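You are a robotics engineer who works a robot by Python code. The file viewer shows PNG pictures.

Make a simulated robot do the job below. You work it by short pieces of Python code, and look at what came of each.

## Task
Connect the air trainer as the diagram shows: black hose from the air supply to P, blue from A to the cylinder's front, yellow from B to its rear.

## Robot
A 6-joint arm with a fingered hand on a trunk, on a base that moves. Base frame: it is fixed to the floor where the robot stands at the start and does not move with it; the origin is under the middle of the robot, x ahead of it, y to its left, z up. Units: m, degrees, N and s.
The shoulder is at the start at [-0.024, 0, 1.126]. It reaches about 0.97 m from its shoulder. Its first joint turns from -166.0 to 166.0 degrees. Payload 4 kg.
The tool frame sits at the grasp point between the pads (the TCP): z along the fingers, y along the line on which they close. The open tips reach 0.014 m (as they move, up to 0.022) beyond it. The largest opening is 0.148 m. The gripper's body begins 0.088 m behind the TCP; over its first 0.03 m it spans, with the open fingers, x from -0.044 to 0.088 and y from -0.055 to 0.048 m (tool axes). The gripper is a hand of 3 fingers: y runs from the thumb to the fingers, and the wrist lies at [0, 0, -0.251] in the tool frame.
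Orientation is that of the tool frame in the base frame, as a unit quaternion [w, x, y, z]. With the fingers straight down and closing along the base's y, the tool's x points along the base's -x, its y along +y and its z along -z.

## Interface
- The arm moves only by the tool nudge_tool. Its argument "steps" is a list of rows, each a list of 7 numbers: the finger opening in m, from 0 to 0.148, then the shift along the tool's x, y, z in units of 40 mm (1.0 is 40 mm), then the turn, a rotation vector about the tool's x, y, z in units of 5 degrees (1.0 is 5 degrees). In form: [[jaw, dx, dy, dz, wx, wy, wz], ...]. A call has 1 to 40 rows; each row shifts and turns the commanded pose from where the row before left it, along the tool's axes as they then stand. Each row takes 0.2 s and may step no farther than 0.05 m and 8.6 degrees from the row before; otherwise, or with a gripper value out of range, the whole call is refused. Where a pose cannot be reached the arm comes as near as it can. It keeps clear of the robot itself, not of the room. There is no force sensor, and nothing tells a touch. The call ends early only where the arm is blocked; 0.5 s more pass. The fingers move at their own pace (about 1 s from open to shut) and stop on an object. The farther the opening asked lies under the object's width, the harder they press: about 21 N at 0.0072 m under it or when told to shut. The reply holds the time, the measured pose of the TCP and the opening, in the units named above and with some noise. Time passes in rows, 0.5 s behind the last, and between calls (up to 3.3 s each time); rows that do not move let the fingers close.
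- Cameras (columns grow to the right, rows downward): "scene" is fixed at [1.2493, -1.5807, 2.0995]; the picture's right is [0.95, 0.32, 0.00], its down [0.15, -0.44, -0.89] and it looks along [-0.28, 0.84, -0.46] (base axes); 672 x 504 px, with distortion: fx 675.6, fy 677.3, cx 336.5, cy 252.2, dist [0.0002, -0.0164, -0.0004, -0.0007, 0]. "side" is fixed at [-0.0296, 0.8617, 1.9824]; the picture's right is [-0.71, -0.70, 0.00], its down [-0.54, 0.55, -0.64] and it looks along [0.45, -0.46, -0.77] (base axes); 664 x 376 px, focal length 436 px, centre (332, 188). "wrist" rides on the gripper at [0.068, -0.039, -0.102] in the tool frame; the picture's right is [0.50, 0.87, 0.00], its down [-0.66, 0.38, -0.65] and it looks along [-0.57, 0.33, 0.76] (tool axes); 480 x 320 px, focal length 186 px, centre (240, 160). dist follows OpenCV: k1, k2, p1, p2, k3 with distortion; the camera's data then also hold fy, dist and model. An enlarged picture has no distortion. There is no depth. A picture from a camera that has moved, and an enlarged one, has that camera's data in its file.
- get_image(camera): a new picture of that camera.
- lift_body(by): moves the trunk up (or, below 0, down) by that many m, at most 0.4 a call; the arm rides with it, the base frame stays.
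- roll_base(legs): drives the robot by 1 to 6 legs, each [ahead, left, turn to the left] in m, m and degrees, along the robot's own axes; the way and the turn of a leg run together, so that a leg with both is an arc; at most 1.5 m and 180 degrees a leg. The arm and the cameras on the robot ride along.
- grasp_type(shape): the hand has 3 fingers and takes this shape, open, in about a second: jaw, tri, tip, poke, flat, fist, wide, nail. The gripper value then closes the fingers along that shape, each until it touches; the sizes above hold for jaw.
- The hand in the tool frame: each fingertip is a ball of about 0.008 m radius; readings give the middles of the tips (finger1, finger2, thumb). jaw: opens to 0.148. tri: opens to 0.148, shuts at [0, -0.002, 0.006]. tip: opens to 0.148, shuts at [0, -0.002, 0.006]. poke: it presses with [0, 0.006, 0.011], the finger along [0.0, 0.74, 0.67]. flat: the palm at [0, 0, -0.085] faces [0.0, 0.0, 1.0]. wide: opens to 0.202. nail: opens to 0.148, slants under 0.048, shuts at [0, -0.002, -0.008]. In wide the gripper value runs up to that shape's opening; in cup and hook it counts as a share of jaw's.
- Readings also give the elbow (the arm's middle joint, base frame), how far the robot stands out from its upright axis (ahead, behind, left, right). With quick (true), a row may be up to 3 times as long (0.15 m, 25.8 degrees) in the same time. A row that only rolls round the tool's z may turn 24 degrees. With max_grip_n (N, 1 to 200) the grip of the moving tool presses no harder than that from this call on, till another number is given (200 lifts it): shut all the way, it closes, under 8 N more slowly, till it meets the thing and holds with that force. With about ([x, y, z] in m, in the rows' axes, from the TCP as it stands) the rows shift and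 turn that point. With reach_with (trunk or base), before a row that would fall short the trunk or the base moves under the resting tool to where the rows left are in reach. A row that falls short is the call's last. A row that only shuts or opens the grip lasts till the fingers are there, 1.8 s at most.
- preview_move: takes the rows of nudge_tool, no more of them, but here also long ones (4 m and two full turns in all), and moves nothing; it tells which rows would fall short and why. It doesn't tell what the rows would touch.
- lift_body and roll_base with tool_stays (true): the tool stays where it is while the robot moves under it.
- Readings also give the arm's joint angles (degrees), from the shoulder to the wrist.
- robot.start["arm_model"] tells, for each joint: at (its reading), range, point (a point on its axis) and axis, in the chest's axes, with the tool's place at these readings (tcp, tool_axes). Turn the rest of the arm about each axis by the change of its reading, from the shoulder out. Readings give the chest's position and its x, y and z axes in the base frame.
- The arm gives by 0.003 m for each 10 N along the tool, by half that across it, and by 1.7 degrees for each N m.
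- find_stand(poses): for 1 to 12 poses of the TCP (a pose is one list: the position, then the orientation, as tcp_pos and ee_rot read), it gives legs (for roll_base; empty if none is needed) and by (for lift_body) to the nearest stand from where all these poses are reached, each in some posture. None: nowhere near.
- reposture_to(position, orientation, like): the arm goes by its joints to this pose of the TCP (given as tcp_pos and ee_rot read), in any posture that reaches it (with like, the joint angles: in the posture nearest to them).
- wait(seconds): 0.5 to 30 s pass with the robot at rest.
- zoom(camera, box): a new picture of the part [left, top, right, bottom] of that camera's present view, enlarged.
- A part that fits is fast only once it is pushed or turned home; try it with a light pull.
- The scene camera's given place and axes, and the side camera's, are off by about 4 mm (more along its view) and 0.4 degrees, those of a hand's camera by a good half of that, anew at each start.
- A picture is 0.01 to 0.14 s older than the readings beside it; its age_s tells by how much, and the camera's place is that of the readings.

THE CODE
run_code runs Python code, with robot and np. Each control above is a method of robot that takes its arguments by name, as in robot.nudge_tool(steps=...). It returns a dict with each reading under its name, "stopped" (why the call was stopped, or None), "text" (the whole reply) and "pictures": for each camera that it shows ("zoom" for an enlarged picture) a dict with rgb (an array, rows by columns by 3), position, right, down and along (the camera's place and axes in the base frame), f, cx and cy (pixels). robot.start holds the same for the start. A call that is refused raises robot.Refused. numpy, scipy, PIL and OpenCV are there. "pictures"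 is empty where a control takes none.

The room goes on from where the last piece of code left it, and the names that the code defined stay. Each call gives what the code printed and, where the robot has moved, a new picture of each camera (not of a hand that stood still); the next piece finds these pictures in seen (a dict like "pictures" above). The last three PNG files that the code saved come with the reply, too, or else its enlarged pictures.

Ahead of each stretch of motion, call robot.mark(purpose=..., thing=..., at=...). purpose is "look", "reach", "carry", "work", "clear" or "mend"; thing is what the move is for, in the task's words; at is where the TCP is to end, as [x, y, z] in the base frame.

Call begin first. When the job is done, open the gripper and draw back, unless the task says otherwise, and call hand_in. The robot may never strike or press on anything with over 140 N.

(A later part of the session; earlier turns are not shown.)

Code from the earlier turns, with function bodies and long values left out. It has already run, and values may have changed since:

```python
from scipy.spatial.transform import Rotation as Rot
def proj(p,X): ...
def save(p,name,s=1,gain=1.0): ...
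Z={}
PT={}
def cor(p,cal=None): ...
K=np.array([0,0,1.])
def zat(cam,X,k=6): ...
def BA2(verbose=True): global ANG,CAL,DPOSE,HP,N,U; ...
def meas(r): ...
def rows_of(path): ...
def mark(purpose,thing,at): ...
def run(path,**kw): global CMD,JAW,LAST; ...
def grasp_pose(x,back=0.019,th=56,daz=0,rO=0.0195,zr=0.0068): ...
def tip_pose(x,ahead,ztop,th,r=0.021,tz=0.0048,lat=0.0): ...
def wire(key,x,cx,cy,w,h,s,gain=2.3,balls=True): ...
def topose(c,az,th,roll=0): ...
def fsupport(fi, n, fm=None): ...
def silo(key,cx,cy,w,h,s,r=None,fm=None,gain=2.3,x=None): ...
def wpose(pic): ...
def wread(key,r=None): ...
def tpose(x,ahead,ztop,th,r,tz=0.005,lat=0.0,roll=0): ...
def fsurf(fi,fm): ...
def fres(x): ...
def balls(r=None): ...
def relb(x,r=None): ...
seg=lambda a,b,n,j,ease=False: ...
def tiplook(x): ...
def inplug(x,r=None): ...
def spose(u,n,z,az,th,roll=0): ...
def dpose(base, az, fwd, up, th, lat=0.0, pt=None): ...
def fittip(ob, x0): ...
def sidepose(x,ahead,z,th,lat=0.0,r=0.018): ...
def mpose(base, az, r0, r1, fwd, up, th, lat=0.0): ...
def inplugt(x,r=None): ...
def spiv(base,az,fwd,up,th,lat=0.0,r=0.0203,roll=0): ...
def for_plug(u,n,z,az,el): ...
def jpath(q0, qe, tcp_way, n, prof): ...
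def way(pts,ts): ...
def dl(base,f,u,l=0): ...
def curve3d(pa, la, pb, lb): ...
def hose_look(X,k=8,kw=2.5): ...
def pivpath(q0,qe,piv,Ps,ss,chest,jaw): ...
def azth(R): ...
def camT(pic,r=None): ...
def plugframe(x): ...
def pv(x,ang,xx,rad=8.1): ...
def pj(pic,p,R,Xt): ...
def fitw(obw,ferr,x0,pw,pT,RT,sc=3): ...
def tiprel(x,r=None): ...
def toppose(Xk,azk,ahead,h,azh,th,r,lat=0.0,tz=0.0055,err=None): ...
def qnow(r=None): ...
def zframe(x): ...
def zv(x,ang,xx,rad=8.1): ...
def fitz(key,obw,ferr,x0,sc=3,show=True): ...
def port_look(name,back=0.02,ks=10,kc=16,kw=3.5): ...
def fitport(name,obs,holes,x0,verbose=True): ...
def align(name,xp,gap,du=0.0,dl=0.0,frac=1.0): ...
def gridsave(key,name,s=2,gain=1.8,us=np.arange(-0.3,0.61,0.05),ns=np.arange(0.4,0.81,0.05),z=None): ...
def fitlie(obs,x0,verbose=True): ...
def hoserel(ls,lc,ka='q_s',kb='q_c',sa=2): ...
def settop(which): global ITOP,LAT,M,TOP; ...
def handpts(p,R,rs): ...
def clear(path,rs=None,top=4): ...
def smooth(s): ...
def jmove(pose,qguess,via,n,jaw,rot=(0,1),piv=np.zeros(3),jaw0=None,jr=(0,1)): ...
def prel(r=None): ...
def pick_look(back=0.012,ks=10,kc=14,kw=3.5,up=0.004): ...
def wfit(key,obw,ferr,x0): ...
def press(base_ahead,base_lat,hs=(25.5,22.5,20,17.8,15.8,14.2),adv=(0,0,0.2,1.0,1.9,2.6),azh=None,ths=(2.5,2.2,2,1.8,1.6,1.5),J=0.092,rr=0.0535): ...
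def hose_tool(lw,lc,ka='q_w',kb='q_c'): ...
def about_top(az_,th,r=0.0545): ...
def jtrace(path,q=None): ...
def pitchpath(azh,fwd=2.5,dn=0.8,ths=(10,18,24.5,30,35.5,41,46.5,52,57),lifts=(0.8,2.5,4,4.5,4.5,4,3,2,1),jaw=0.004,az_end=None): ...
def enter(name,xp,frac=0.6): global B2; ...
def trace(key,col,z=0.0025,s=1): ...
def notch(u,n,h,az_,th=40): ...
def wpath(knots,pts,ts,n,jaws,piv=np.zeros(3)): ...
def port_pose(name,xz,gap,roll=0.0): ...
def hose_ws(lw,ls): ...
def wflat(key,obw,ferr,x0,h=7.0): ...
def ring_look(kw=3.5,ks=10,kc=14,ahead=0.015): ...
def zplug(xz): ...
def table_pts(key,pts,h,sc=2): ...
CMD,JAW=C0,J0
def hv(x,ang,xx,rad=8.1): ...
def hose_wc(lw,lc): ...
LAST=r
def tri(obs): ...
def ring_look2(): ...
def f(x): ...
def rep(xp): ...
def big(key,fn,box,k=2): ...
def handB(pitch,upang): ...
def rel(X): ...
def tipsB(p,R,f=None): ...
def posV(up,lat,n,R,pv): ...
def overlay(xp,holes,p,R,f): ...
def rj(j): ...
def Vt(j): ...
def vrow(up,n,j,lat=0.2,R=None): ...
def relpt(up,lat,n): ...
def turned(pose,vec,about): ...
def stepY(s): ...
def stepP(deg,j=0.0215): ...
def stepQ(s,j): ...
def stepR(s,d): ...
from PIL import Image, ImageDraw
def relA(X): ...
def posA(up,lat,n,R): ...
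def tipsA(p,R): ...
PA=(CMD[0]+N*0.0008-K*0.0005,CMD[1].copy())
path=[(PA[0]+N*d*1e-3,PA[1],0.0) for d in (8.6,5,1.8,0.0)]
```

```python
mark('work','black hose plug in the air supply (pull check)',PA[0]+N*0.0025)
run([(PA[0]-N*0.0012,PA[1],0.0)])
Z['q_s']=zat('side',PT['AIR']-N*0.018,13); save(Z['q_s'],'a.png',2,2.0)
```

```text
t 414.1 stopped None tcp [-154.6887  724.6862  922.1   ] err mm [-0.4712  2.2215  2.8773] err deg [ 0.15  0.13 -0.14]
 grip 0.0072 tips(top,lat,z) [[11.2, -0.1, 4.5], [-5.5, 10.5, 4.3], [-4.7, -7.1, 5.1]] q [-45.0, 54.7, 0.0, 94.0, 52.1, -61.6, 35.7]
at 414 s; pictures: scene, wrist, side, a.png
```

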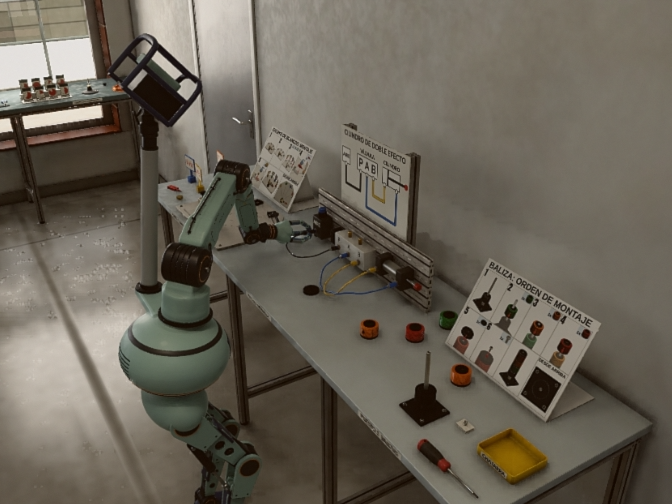

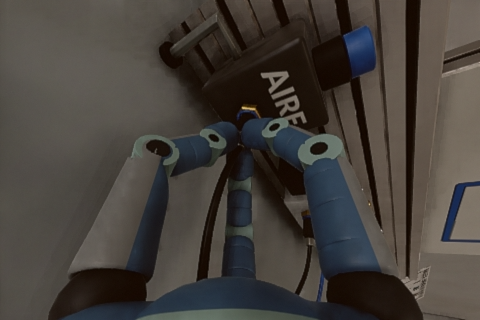

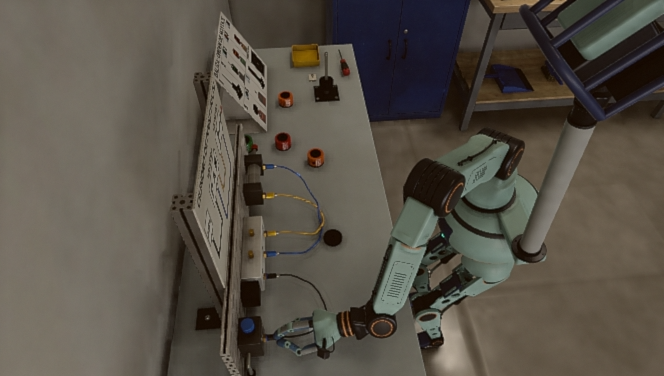

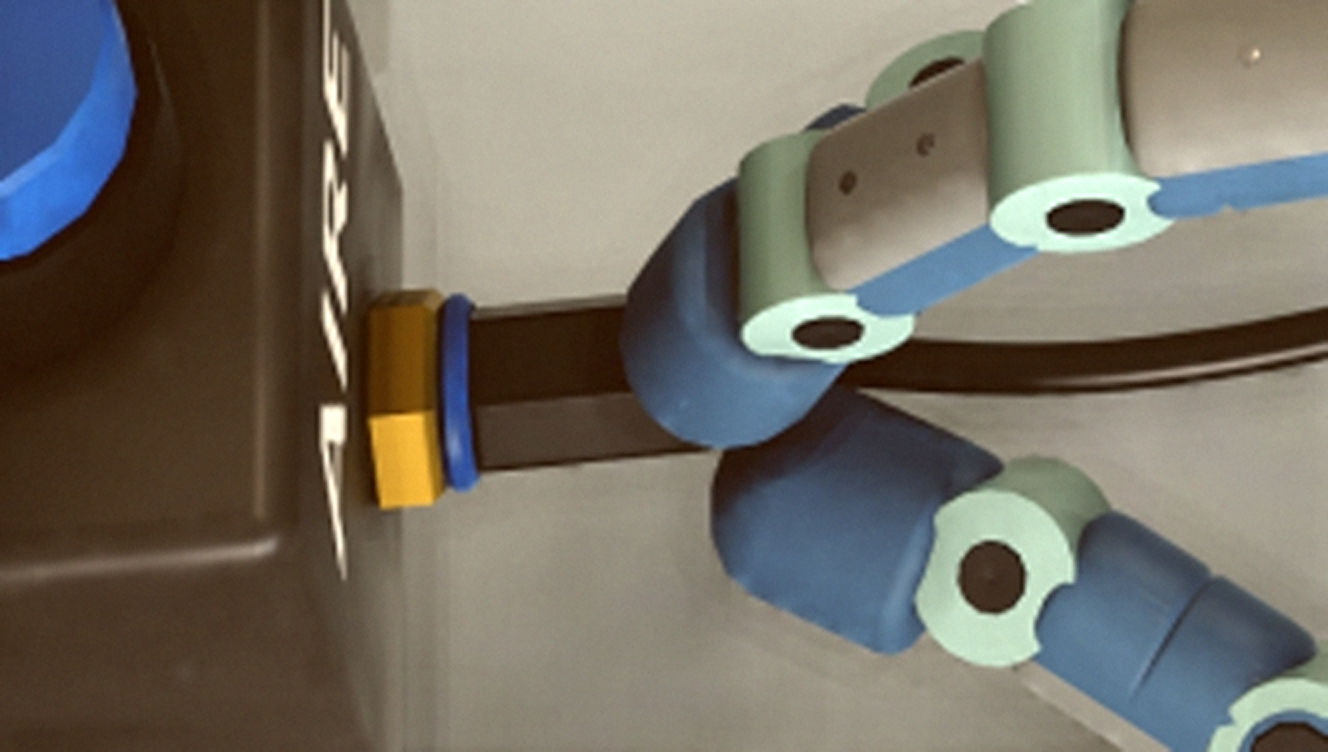

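```python
sheet=Image.new('RGB',(1328,1128))
for i,nm in enumerate(['P','A','B','REAR','FRONT','AIR']):
    z=zat('side',PT[nm]-N*0.012,22); arr=(np.clip(z['rgb']/255.*2.1,0,1)*255).astype(np.uint8); im=Image.fromarray(arr)
    d=ImageDraw.Draw(im); d.text((5,5),nm,fill=(255,0,0)); pic=cor(z)
    for dd in (0,0.033):
        u_,v_=proj(pic,PT[nm]-N*dd); d.line([(u_,v_-90),(u_,v_-70)],fill=(255,0,0),width=1); d.line([(u_,v_+70),(u_,v_+90)],fill=(255,0,0),width=1)
    sheet.paste(im.resize((664,376)),((i%2)*664,(i//2)*376))
sheet.save('a.png')
```

```text
at 414 s; pictures: a.png
```

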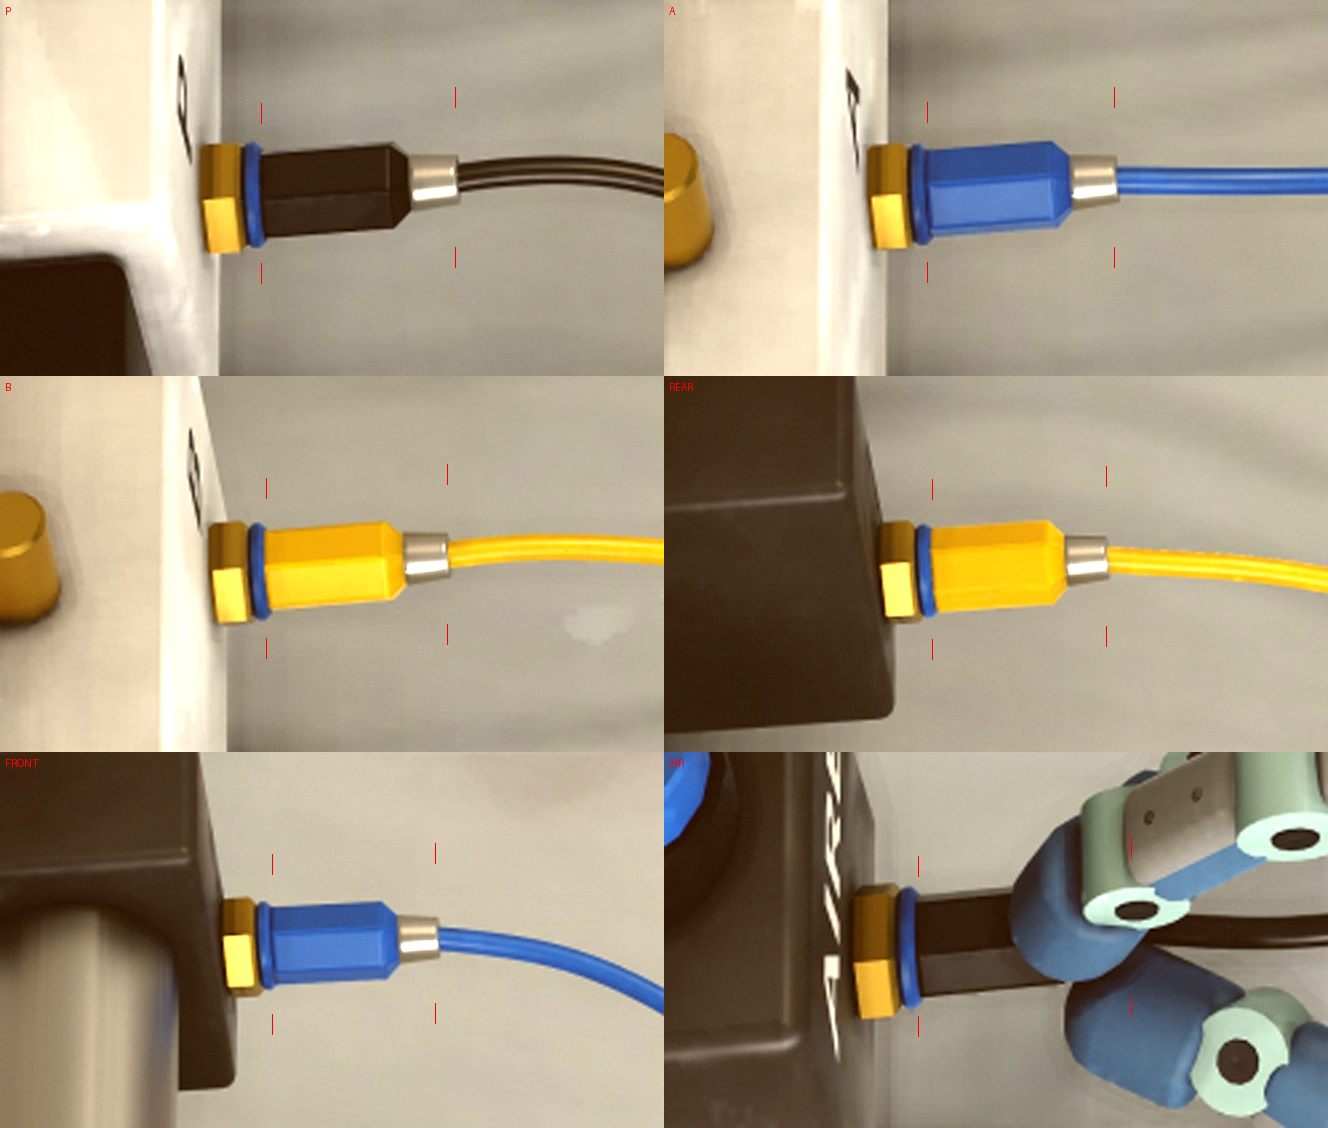

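```python
PZ=(CMD[0].copy(),CMD[1].copy())
seq=[(0.03,0,0,0,0),(0.045,3,0,-1,0),(0.05,14,0,-5,1),(0.05,36,0,-14,2.5),(0.055,66,3,-29,5),(0.07,100,9,-50,8),(0.085,131,16,-73,11),(0.1,154,23,-93,13),(0.1,167,27,-105,14),(0.1,171,28,-109,14.5)]
path=[(PZ[0]+(K*up+U*la+N*n_)*1e-3,Rot.from_rotvec(-U*np.radians(pt)).as_matrix()@PZ[1],j) for j,up,la,n_,pt in seq]
clear(path); jtrace(path); print(robot.preview_move(steps=rows_of(path))['text'])
mark('clear','black hose',path[-1][0])
run(path)
```

```text
clear mm: [('cAIR', 20, 0, 'fing'), ('air', 28, 1, 'fing'), ('blk', 33, 0, 'body'), ('table', 33, 1, 'fing')]
end q [-53.   20.4   0.  113.9  80.2 -48.3  10.5] max step [1.5 6.9 0.  4.  6.2 3.1 5.7]
every row is in reach
fingertips at the last pose, as now bent (base frame): [[0.302, 0.561, 1.099], [0.305, 0.548, 1.085], [0.291, 0.559, 1.086]]
t 417.1 stopped None tcp [-127.6634  616.7855 1091.1   ] err mm [-1.4459  3.3208  0.8773] err deg [-0.05  0.12  0.19]
 grip 0.098 tips(top,lat,z) [[57.8, 0.6, 5.7], [-28.1, 50.4, 6.4], [-29.4, -50.8, 6.7]] q [-52.9, 20.5, 0.0, 113.3, 80.4, -48.0, 9.8]
at 417 s; pictures: scene, wrist, side
```

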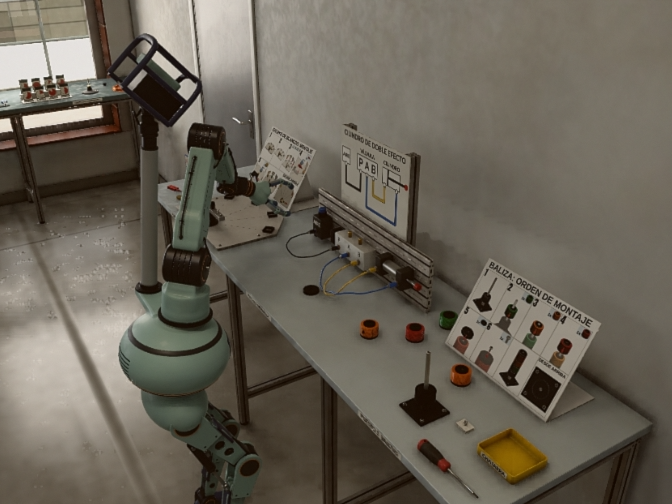

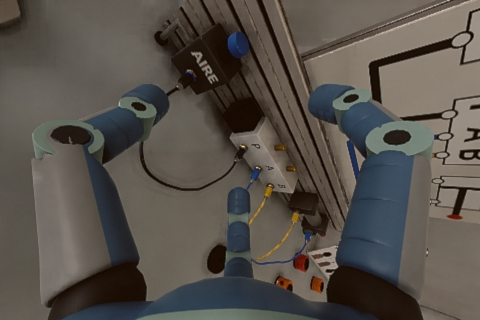

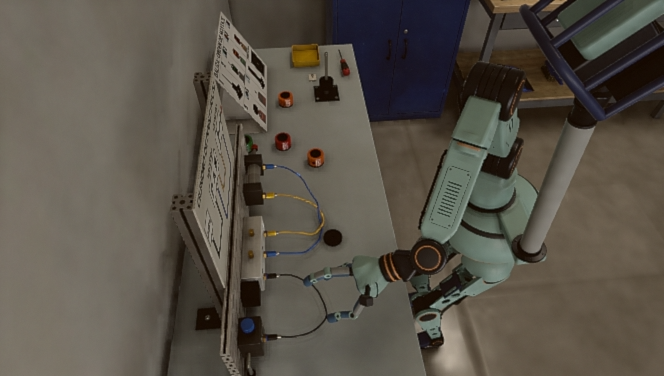

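```python
sheet=Image.new('RGB',(1328,1128))
for i,nm in enumerate(['AIR','P','A','FRONT','B','REAR']):
    z=zat('side',PT[nm]-N*0.012,22); arr=(np.clip(z['rgb']/255.*2.1,0,1)*255).astype(np.uint8); im=Image.fromarray(arr)
    d=ImageDraw.Draw(im); d.text((5,5),nm,fill=(255,0,0)); pic=cor(z)
    for dd in (0,0.033):
        u_,v_=proj(pic,PT[nm]-N*dd); d.line([(u_,v_-90),(u_,v_-70)],fill=(255,0,0),width=1); d.line([(u_,v_+70),(u_,v_+90)],fill=(255,0,0),width=1)
    sheet.paste(im.resize((664,376)),((i%2)*664,(i//2)*376))
sheet.save('a.png')
Z['f_c']=zat('scene',PT['B']-U*0.03+K*0.08,2.7); save(Z['f_c'],'b.png',2,2.0)
```

```text
at 417 s; pictures: a.png, b.png
```

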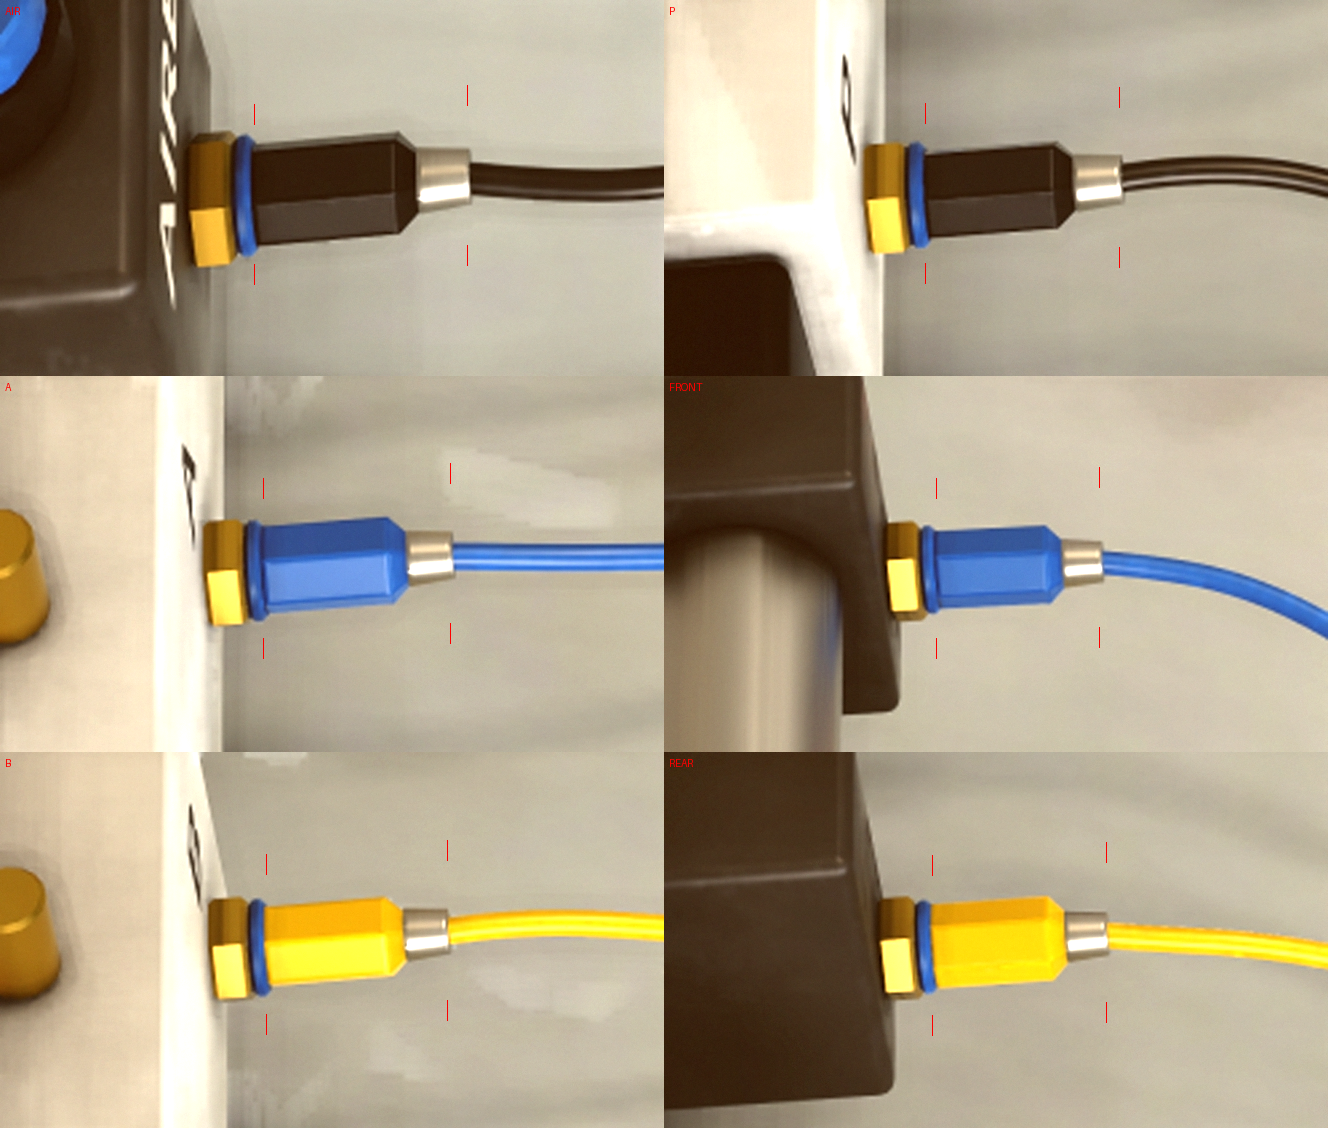

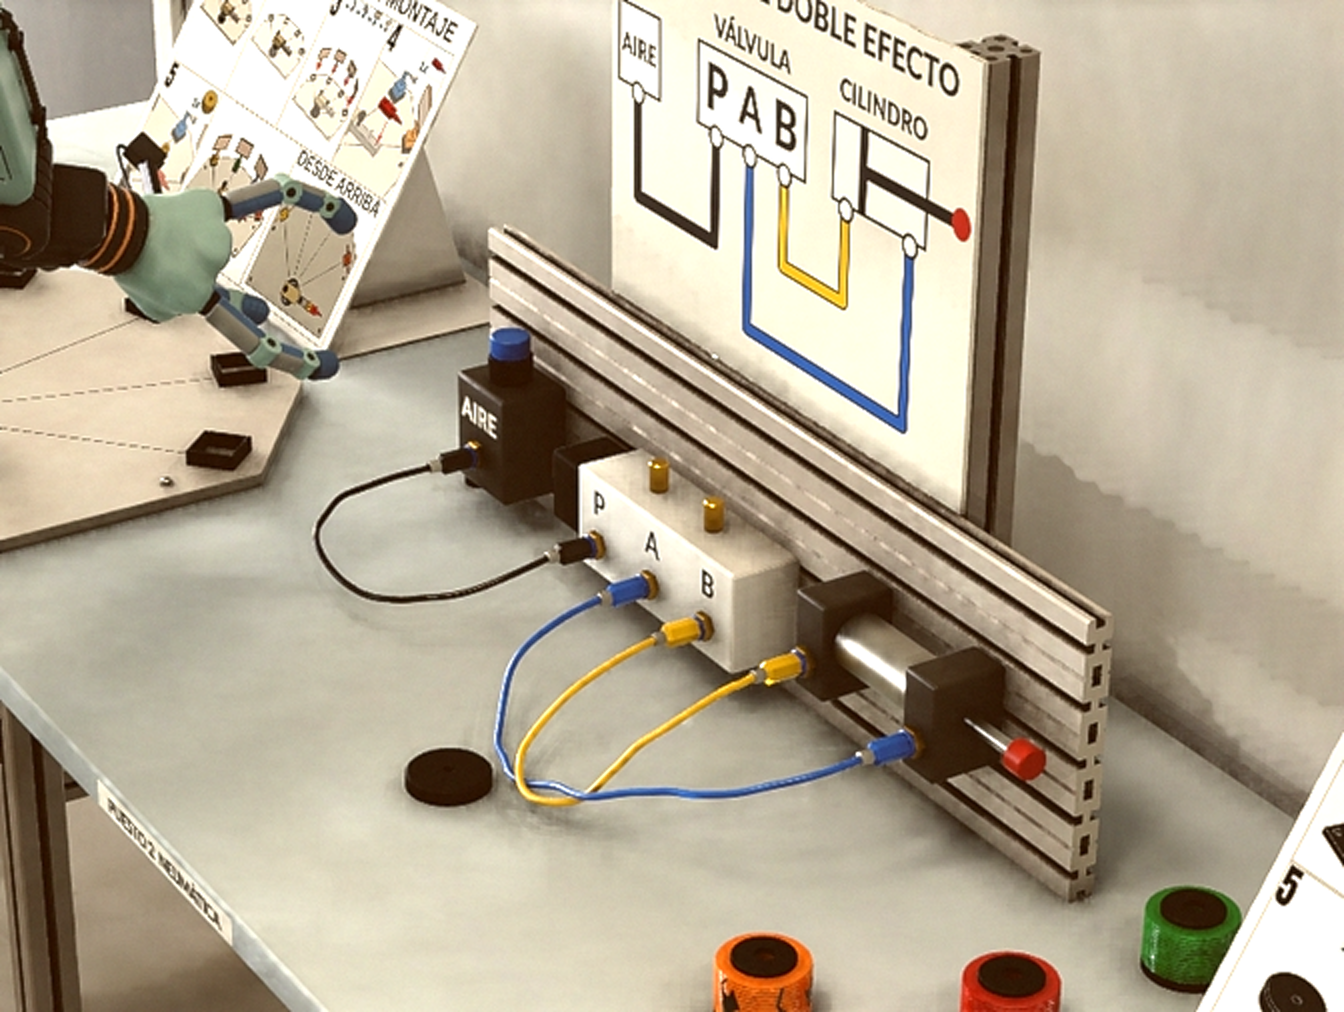

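Request:
hand_in()

```text
Handed in.
```

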